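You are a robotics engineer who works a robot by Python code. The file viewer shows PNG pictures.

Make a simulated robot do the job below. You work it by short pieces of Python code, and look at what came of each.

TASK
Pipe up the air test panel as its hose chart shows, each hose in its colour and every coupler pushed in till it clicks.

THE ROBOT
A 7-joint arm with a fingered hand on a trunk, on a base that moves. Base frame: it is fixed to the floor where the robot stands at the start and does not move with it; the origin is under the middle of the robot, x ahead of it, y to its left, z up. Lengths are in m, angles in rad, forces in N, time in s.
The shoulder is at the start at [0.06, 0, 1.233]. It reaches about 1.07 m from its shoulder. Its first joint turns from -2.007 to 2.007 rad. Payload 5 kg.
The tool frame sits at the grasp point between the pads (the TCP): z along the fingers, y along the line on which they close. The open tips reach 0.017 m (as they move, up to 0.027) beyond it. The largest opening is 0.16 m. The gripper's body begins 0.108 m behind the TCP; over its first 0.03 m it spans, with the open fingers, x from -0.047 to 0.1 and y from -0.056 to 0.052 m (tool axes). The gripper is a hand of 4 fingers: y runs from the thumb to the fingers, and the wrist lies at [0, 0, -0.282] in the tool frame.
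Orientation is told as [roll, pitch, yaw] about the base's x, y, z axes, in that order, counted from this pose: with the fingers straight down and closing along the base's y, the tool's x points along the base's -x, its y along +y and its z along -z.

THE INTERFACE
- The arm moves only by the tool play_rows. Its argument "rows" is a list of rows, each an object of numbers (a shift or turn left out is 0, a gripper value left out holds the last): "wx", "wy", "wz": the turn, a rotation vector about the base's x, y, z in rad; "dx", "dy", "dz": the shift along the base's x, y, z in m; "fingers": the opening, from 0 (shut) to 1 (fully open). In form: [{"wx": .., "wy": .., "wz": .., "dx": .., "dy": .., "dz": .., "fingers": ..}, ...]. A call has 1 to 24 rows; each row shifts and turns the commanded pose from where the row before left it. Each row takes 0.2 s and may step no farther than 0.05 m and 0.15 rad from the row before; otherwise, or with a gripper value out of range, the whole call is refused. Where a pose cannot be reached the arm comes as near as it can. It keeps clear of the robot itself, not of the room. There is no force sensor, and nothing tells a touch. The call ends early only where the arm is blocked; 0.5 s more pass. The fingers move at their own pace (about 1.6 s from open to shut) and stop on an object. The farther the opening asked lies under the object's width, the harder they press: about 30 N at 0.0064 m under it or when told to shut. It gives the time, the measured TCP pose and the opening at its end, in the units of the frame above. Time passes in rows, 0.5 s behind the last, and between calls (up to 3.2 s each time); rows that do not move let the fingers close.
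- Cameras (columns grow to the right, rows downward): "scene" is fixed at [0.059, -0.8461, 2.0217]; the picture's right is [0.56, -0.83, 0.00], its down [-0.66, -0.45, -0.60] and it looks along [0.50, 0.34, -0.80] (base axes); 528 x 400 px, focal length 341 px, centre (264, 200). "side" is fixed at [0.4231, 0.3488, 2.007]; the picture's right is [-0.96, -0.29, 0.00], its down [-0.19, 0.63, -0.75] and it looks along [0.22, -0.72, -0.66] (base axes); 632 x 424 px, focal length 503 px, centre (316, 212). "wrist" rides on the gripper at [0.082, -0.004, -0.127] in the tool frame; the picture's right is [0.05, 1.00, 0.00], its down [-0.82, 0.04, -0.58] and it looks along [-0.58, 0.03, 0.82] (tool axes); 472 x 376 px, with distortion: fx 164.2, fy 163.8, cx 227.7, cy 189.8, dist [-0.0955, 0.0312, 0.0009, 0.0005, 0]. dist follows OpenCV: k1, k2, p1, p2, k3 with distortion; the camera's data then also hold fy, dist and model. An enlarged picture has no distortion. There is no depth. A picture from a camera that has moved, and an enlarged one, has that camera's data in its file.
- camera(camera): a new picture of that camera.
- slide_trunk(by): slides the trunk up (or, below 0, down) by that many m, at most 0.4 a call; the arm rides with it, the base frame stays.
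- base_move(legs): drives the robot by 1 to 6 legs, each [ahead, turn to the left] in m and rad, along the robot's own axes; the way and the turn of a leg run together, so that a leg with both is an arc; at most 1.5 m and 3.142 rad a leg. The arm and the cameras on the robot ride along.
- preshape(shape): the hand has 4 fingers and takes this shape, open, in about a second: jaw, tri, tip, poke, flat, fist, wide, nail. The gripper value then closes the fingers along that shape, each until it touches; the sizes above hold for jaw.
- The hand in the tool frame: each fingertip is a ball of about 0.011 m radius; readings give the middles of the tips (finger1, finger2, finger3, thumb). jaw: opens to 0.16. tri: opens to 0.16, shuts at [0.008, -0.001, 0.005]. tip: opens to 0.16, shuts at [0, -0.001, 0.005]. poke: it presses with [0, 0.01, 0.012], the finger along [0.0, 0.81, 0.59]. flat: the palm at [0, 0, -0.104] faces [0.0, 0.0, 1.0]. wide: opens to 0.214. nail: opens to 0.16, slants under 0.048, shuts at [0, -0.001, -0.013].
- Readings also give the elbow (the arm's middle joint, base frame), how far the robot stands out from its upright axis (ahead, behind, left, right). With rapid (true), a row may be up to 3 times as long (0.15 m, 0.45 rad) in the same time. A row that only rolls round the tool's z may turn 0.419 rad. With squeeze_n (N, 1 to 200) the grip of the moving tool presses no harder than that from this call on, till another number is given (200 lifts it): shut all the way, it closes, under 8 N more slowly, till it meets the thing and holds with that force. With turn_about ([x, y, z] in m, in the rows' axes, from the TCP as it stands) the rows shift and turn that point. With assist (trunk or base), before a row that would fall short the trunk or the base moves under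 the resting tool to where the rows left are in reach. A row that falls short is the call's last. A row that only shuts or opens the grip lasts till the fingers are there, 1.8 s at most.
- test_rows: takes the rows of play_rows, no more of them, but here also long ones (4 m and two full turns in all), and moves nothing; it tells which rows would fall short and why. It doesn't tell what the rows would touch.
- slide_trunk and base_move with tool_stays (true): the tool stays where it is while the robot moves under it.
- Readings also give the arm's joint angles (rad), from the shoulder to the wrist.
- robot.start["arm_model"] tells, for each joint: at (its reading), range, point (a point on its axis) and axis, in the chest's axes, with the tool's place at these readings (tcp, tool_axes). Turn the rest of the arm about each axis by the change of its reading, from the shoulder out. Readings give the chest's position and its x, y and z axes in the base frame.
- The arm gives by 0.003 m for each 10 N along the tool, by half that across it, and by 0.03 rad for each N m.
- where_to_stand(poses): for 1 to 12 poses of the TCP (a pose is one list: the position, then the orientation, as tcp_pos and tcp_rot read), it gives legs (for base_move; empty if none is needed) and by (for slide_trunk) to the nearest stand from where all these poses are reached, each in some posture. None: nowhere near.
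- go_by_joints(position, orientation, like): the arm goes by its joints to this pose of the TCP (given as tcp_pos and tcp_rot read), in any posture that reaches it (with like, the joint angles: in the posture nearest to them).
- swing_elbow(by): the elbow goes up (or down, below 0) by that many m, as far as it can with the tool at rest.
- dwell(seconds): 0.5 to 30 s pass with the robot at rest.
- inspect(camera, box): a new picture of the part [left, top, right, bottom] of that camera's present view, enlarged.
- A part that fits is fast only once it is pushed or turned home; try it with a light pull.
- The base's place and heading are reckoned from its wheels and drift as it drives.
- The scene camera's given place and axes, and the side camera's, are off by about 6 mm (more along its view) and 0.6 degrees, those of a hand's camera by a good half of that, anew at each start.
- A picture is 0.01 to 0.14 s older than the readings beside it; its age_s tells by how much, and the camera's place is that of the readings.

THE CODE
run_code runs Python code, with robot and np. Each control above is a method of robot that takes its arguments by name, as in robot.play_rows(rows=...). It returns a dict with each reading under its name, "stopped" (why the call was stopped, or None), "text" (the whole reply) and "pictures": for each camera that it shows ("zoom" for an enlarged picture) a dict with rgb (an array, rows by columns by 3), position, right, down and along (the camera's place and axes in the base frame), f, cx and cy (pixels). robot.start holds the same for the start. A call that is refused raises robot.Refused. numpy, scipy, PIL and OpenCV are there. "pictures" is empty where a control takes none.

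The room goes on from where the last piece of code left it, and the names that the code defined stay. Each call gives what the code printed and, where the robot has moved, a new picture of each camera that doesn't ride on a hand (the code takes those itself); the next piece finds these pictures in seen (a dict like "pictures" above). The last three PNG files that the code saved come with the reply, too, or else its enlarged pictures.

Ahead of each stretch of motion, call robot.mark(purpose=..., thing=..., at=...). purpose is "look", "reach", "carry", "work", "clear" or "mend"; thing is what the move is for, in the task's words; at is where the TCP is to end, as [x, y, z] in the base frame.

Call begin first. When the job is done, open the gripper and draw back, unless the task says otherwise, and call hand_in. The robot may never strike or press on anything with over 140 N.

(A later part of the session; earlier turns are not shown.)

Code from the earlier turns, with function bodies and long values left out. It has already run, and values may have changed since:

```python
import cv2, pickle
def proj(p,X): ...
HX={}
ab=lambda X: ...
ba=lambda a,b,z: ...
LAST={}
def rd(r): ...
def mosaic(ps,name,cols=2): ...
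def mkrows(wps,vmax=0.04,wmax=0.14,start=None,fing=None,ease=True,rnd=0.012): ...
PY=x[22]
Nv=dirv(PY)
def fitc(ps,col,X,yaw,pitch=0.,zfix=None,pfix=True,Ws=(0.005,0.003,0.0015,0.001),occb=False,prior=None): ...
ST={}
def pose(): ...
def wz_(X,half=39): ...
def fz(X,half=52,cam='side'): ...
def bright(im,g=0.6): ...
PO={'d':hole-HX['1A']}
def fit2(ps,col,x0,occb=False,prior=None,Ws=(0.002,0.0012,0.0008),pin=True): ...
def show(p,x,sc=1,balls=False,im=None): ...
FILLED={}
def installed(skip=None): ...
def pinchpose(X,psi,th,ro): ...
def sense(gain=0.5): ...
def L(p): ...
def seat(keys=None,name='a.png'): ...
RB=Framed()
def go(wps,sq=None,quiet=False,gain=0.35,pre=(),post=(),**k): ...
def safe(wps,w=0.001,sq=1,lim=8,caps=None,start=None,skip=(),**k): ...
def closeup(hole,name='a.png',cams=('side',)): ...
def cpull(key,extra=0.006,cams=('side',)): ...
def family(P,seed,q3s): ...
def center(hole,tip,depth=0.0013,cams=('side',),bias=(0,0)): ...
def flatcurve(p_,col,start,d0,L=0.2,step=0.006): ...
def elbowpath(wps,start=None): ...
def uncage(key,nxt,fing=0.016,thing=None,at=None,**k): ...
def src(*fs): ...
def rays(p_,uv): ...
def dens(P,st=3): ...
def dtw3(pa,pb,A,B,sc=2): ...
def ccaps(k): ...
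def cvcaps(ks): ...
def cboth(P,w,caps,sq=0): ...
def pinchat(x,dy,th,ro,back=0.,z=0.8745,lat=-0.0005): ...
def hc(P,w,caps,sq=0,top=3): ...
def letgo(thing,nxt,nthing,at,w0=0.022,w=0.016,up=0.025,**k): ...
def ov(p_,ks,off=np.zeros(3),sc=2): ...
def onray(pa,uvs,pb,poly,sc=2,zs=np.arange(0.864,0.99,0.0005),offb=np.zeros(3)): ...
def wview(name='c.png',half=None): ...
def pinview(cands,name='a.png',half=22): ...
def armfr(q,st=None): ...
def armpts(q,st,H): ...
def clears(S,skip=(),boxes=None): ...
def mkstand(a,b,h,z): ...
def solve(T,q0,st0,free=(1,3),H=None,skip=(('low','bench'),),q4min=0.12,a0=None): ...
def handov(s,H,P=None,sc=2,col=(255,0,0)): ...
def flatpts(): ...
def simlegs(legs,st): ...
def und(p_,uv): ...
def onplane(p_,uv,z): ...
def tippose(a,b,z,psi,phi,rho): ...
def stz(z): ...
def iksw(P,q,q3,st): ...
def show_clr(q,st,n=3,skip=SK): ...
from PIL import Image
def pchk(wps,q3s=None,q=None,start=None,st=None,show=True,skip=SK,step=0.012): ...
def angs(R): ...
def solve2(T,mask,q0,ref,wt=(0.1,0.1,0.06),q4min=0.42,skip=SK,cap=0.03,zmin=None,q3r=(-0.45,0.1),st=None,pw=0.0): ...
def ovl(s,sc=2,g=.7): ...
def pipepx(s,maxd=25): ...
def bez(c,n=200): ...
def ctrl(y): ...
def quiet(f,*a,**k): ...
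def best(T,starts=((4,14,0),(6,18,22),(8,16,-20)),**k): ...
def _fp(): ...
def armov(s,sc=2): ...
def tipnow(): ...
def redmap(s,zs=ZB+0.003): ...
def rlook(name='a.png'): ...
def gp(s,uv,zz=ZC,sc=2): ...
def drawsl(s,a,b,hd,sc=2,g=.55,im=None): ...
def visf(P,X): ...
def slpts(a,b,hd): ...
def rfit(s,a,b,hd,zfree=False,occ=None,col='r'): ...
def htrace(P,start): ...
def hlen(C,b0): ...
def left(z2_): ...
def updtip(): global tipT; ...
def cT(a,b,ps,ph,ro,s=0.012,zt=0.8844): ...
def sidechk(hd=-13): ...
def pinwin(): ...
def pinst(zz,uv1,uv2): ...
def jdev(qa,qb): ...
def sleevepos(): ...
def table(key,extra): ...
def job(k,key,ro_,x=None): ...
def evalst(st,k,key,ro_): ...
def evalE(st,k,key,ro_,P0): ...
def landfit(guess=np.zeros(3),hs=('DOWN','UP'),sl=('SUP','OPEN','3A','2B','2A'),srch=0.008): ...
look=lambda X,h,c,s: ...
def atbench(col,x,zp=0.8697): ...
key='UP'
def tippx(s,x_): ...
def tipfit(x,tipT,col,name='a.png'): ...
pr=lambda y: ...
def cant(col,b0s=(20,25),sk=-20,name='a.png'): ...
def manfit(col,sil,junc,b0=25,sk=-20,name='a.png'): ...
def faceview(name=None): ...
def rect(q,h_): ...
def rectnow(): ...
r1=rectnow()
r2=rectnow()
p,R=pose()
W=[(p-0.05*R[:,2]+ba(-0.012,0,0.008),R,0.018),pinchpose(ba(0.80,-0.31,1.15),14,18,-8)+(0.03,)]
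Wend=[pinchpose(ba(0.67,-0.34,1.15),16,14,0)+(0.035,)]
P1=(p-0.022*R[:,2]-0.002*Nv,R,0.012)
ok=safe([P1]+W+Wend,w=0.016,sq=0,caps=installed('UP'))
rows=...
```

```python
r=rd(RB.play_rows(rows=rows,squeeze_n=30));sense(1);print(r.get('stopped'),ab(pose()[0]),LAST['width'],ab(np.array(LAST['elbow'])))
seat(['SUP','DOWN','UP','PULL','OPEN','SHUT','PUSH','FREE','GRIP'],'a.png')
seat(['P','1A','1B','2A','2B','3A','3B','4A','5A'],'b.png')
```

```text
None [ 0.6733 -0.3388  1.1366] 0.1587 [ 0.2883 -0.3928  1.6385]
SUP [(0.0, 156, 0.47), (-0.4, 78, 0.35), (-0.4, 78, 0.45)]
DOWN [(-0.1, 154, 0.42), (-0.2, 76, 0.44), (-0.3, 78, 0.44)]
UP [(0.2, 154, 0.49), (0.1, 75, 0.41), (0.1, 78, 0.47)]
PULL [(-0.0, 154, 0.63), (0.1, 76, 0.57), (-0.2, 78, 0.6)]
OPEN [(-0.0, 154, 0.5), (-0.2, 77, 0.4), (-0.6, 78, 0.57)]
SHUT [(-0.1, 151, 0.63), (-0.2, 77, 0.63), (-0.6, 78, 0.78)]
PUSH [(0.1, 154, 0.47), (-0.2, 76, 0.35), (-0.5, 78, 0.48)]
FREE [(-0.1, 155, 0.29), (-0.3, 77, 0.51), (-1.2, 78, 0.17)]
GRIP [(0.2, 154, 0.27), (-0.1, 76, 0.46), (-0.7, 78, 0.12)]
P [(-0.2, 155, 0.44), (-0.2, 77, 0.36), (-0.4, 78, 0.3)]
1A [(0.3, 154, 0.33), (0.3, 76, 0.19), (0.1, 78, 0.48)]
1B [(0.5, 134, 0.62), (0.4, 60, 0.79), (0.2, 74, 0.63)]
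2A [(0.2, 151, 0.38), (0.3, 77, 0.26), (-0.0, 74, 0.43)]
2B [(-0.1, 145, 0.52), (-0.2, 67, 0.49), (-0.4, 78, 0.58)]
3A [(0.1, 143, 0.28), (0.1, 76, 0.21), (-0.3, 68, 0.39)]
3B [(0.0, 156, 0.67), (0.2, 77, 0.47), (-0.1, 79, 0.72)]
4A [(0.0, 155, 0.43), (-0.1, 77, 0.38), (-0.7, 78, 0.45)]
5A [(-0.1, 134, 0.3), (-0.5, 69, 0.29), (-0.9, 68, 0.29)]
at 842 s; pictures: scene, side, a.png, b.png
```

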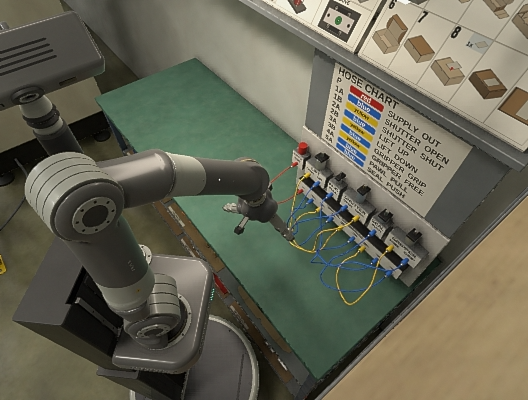

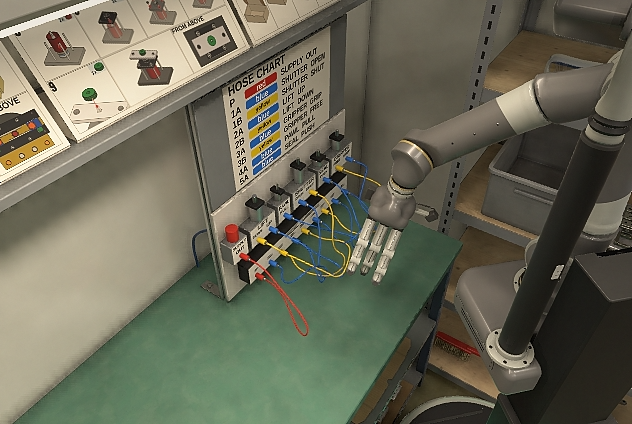

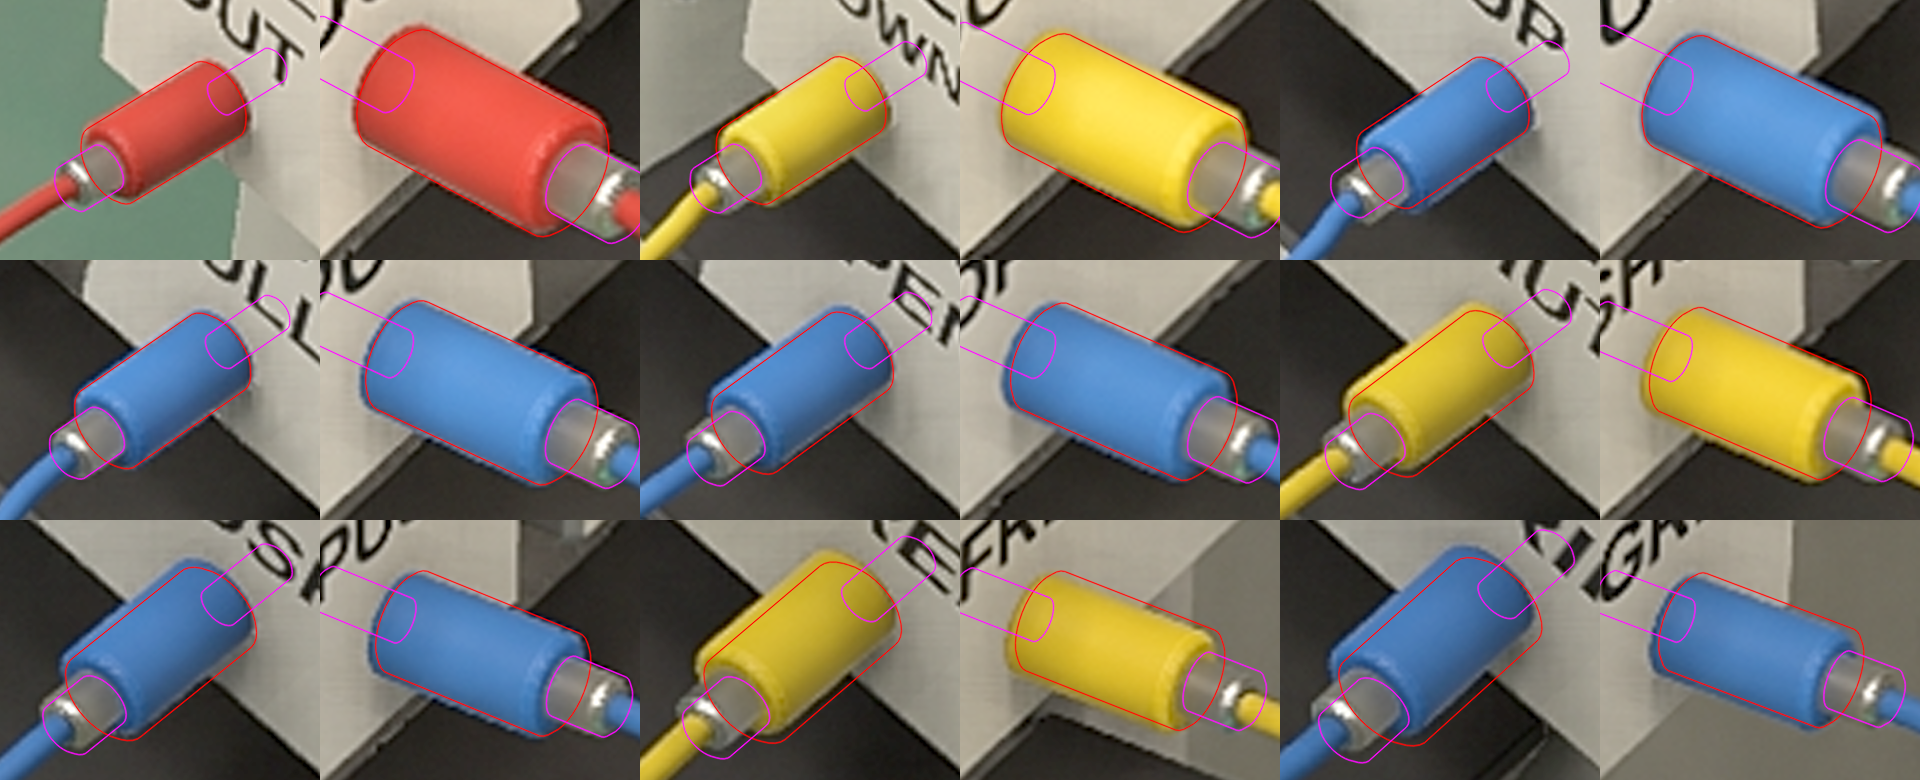

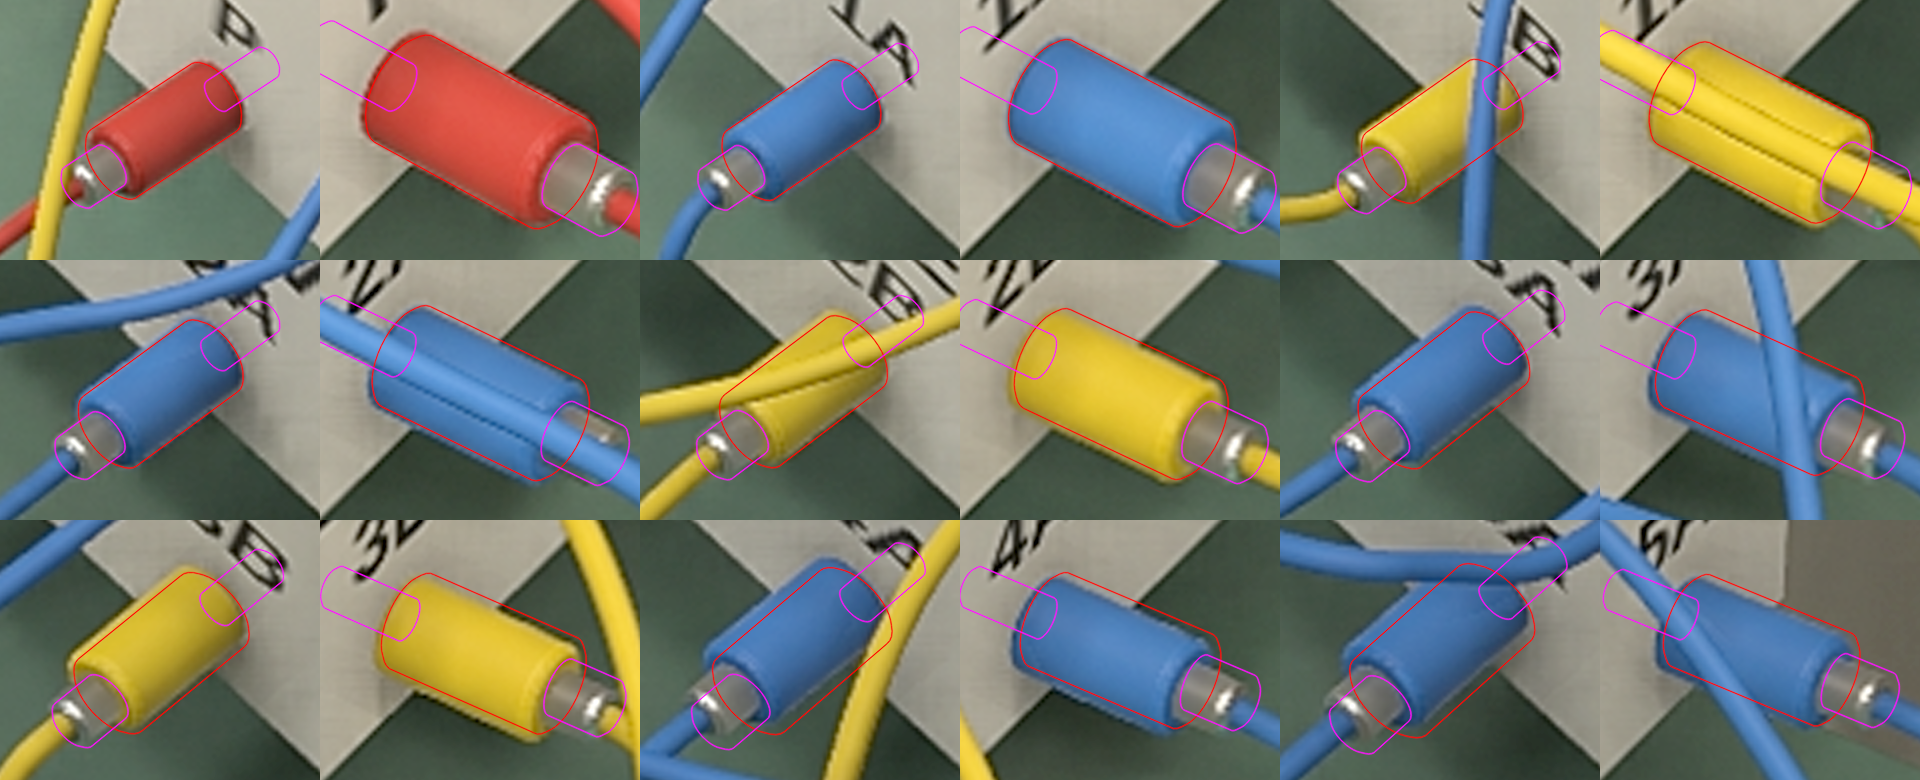

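```python
for k_ in HX:
    X=HX[k_]-0.012*Nv;ps=[fz(X,44,'scene'),fz(X,52,'side')]
    y,n,e=fitc(ps,FILLED[k_],X,PY,0,pfix=False,prior=lambda y:np.r_[(y[:3]-X)/0.003],Ws=(0.003,0.0015,0.001))
    print(k_,np.round(1000*ab(y[:3]-X),1),'yaw,pitch',np.round(np.degrees([y[3]-PY,y[4]]),1),n,round(e,2))
pa=robot.inspect(camera='scene',box=[262,130,440,314])['pictures']['zoom'];Image.fromarray(cv2.resize(bright(pa['rgb'],.8),None,fx=3,fy=3,interpolation=cv2.INTER_CUBIC)).save('a.png')
pb=robot.inspect(camera='side',box=[190,30,400,330])['pictures']['zoom'];Image.fromarray(cv2.resize(bright(pb['rgb'],.8),None,fx=2.6,fy=2.6,interpolation=cv2.INTER_CUBIC)).save('b.png')
s0=robot.start['pictures'];now={c:robot.camera(camera=c)['pictures'][c]['rgb'] for c in('scene','side')}
pad=lambda im:cv2.copyMakeBorder(np.asarray(im),0,424-im.shape[0],0,632-im.shape[1],cv2.BORDER_CONSTANT)
Image.fromarray(cv2.resize(np.vstack([np.hstack([pad(s0[c]['rgb']),pad(now[c])]) for c in('scene','side')]),None,fx=1.4,fy=1.4,interpolation=cv2.INTER_CUBIC)).save('c.png')
```

```text
SUP [ 0.  -0.3  0.8] yaw,pitch [ 0.4 -0.6] 156 0.43
DOWN [0.1 0.1 0.2] yaw,pitch [-0.7  1.4] 152 0.36
UP [-0.3 -0.3  0.3] yaw,pitch [1.3 0. ] 154 0.63
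PULL [-0.   0.5  0.1] yaw,pitch [ 0.7 -0.5] 154 0.58
OPEN [-0.   1.2  0.5] yaw,pitch [ 0.1 -1.1] 155 0.6
SHUT [-0.   1.5  0.5] yaw,pitch [-0.7  2.3] 155 0.6
PUSH [-0.1  1.4  0.5] yaw,pitch [-0.9 -0.4] 154 0.41
FREE [0.1 2.  0.6] yaw,pitch [-0.6 -0.5] 155 0.28
GRIP [-0.2  2.   0.6] yaw,pitch [-0.2 -0.2] 154 0.28
P [ 0.2 -0.   0.5] yaw,pitch [ 0.2 -0.4] 155 0.34
1A [-0.3  0.   0.3] yaw,pitch [ 0.1 -0.1] 154 0.34
1B [-0.5  0.7  0.4] yaw,pitch [-2.   6.9] 133 0.68
2A [-0.2  0.8  0. ] yaw,pitch [-0.1 -1. ] 151 0.32
2B [0.  1.  0.3] yaw,pitch [ 0.1 -1.8] 145 0.6
3A [-0.1  1.4  0.2] yaw,pitch [ 0.2 -1.1] 143 0.25
3B [-0.   1.4 -0.2] yaw,pitch [-0.1  3.3] 156 0.51
4A [-0.1  2.1  0.2] yaw,pitch [-0.3 -1.7] 154 0.38
5A [0.1 2.  0.6] yaw,pitch [0.1 0.1] 136 0.29
at 842 s; pictures: a.png, b.png, c.png
```

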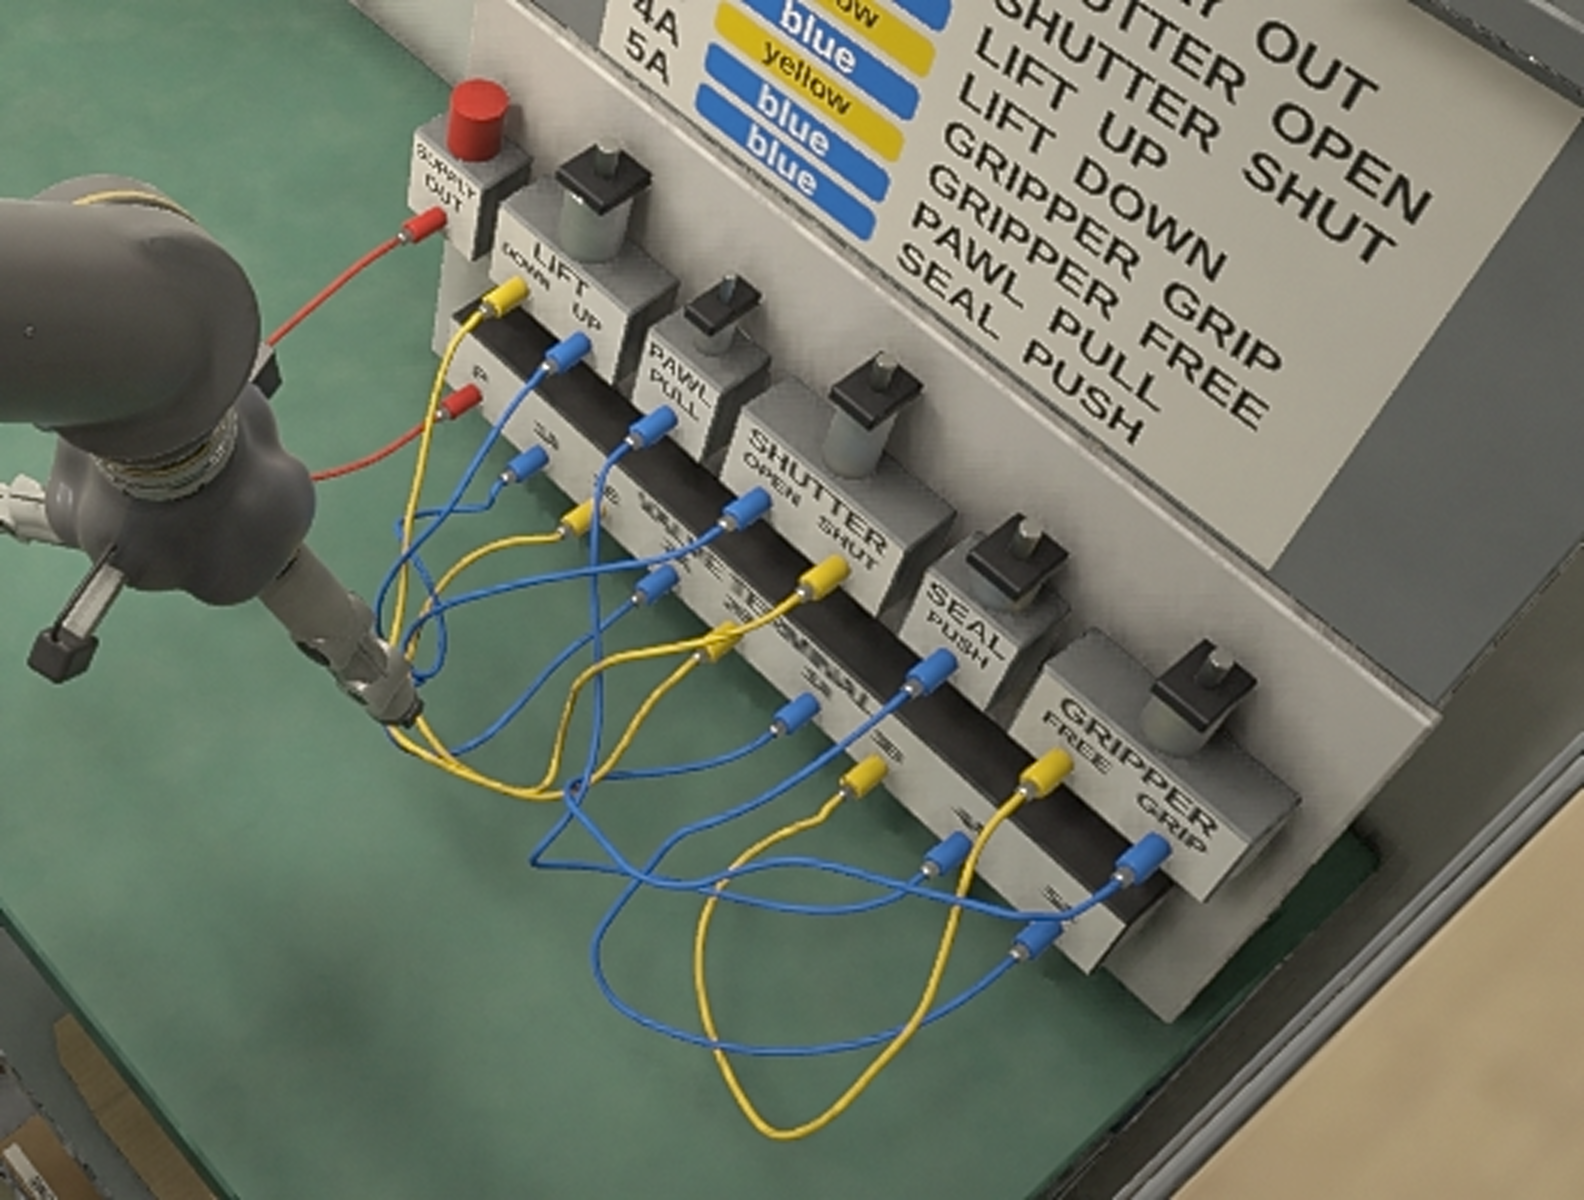

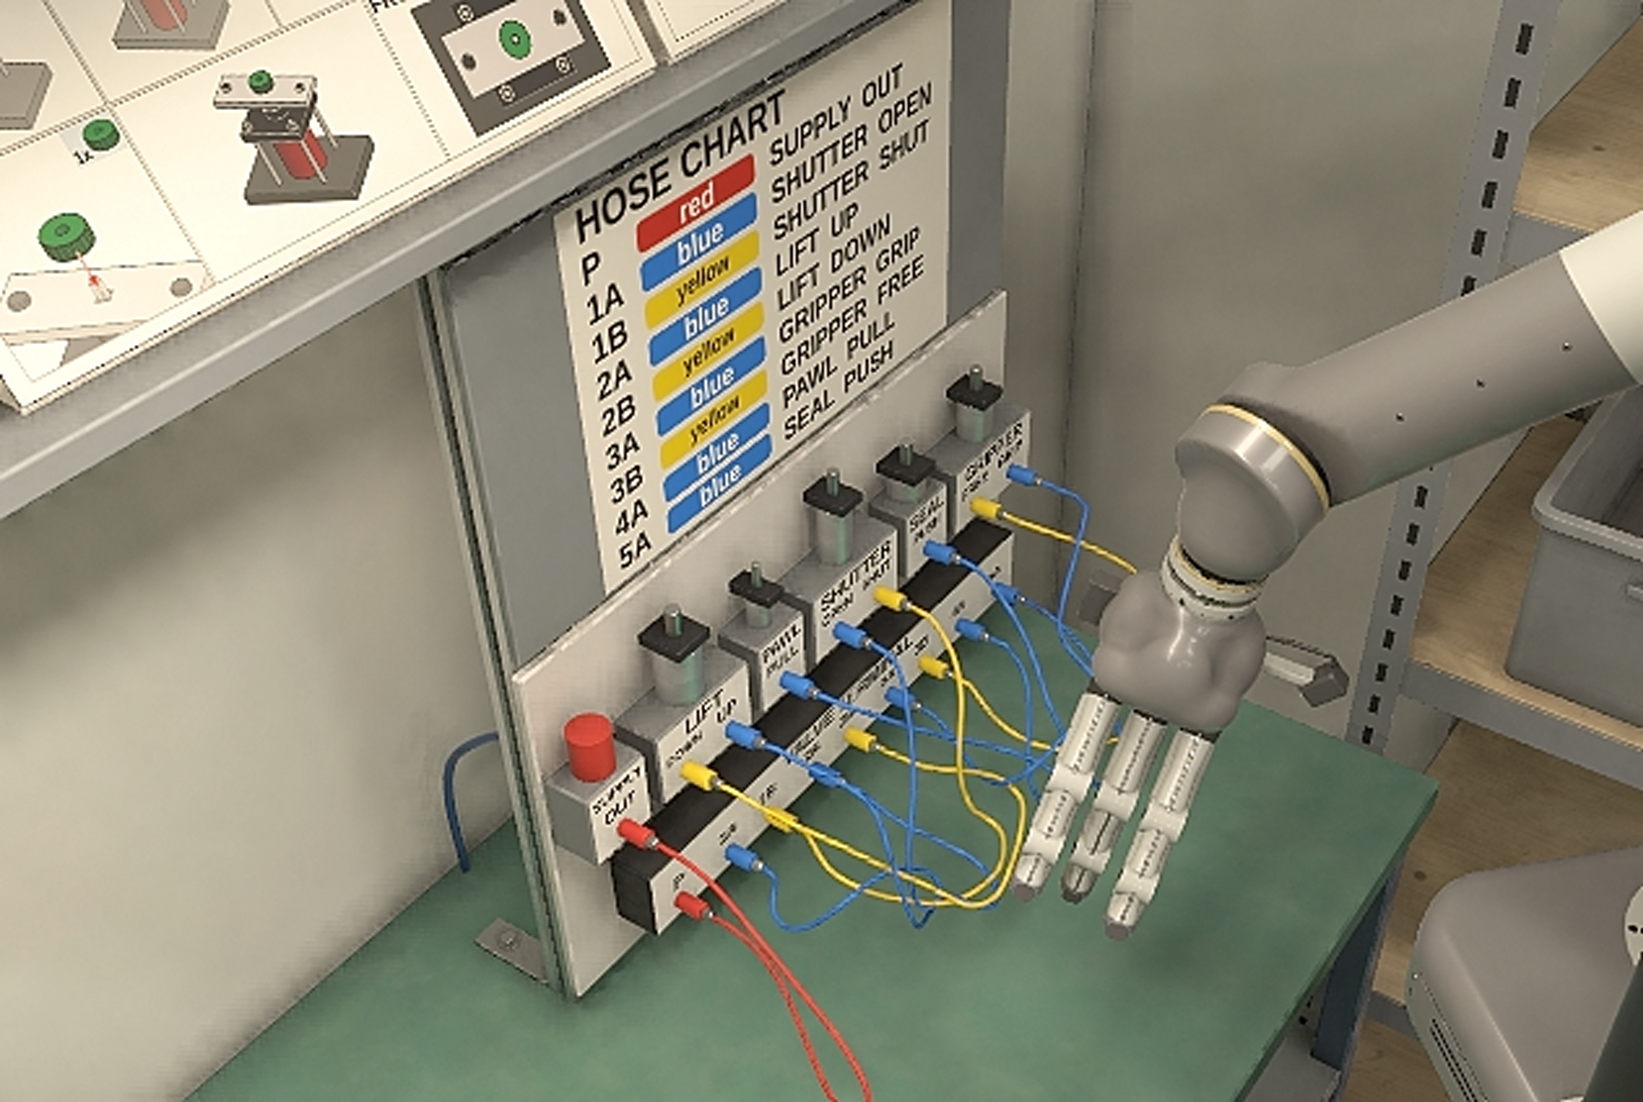

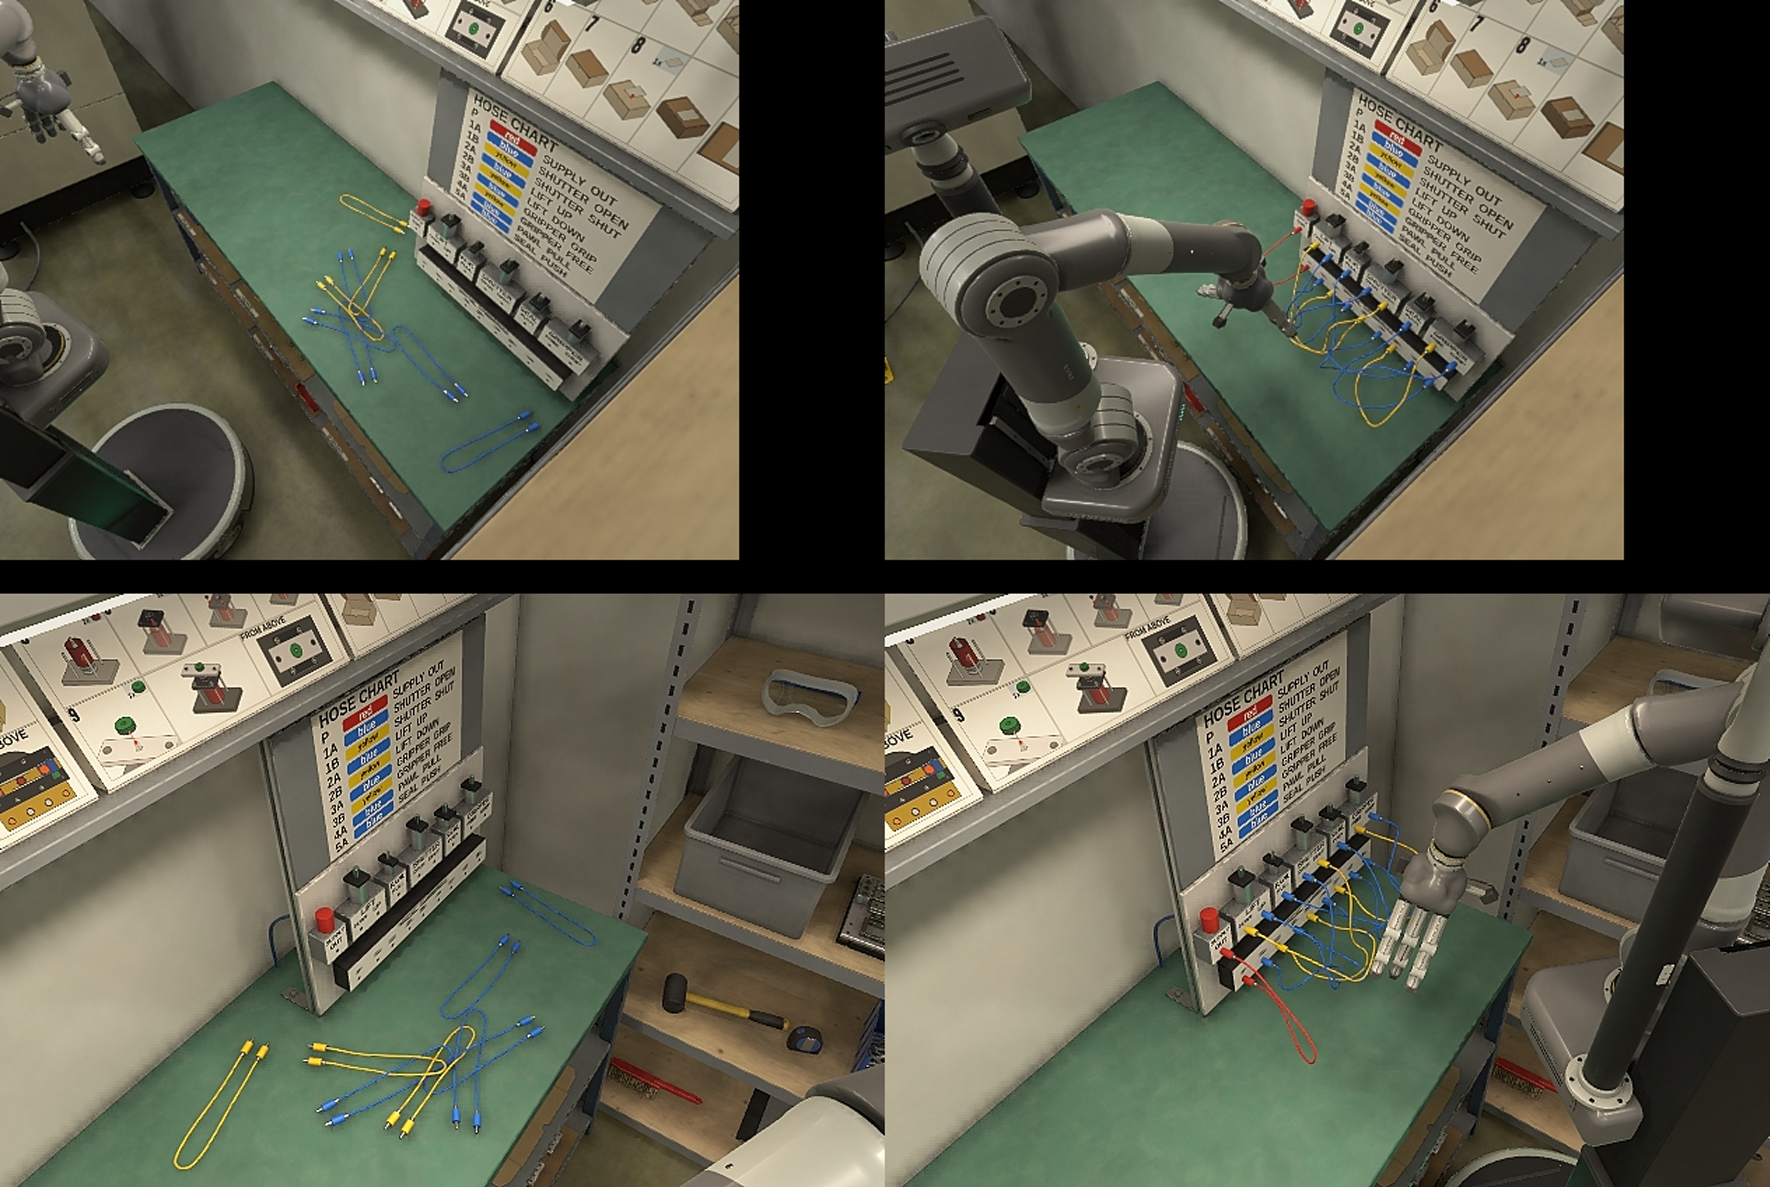

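```python
ims=[]
for k_ in ('DOWN','SHUT','1B','2B','3B','FREE','OPEN','4A'):
    X=HX[k_]-0.012*Nv;ps=[fz(X,44,'scene'),fz(X,52,'side')]
    db=float(np.interp(-ab(X)[1],[0.2,0.69],[0,0.0021]));X0_=X+ba(0,db,0.0004)
    y,info=fit2(ps,FILLED[k_],np.r_[X0_,PY,0],False,prior=lambda y:np.r_[(y[:3]-X0_)/0.003],Ws=(0.0012,0.0008),pin=False)
    print(k_,np.round(1000*ab(y[:3]-X0_),1),'yaw,pitch',np.round(np.degrees([y[3]-PY,y[4]]),1),info)
    for p_ in ps:
        u,v=proj(p_,X).astype(int);im=bright(show(p_,np.r_[X0_,PY,0],6),.9);ims.append(im[6*v-190:6*v+190,6*u-235:6*u+235])
mosaic(ims,'a.png',4)
```

```text
DOWN [ 0.1 -0.1 -0.1] yaw,pitch [-0.1  0.2] {'s': (76, 0.4), 't': (8, 1.5)}
SHUT [0.  0.2 0.1] yaw,pitch [-0.1  0.4] {'s': (77, 0.6), 't': (11, 0.6)}
1B [-0.6  0.2 -0. ] yaw,pitch [1.1 2.6] {'s': (61, 0.9), 't': (7, 0.3)}
2B [ 0.  -0.  -0.1] yaw,pitch [0.7 1.3] {'s': (67, 0.4), 't': (7, 0.3)}
3B [-0.1 -0.1 -0.5] yaw,pitch [-0.5  4. ] {'s': (77, 0.5), 't': (8, 0.9)}
FREE [0.1 0.  0.1] yaw,pitch [0. 0.] {'s': (77, 0.4), 't': (9, 1.5)}
OPEN [-0.   0.1  0.1] yaw,pitch [-0.3  0.7] {'s': (77, 0.4), 't': (11, 0.5)}
4A [-0.   0.3 -0.2] yaw,pitch [ 0.3 -0. ] {'s': (77, 0.4), 't': (12, 0.0)}
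at 842 s; pictures: a.png
```

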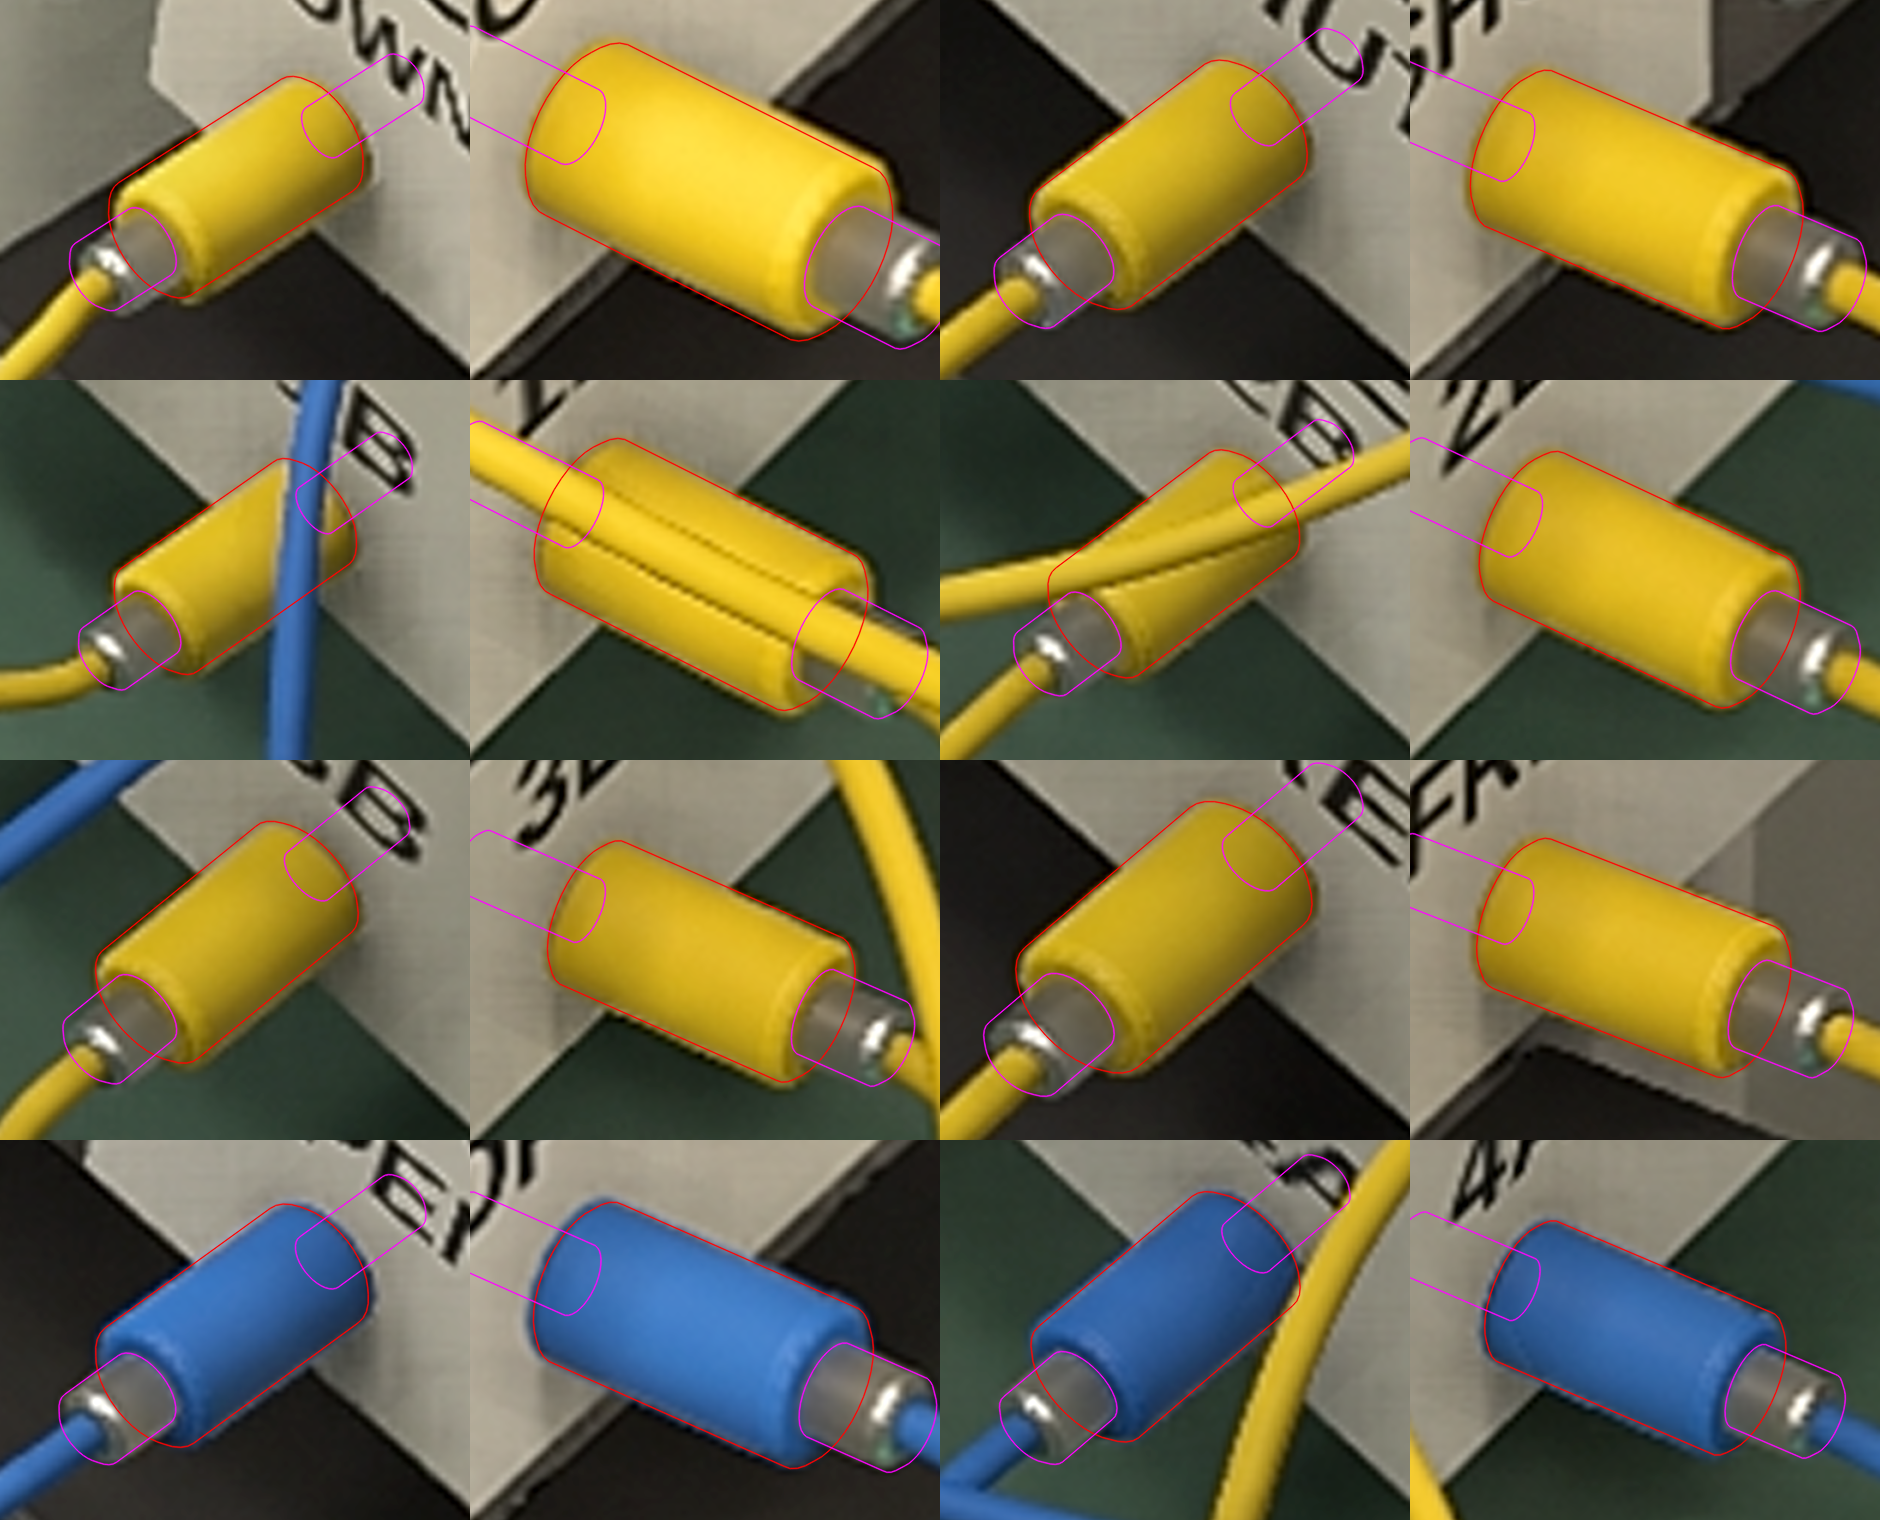

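Request:
hand_in()

```text
Handed in.
```

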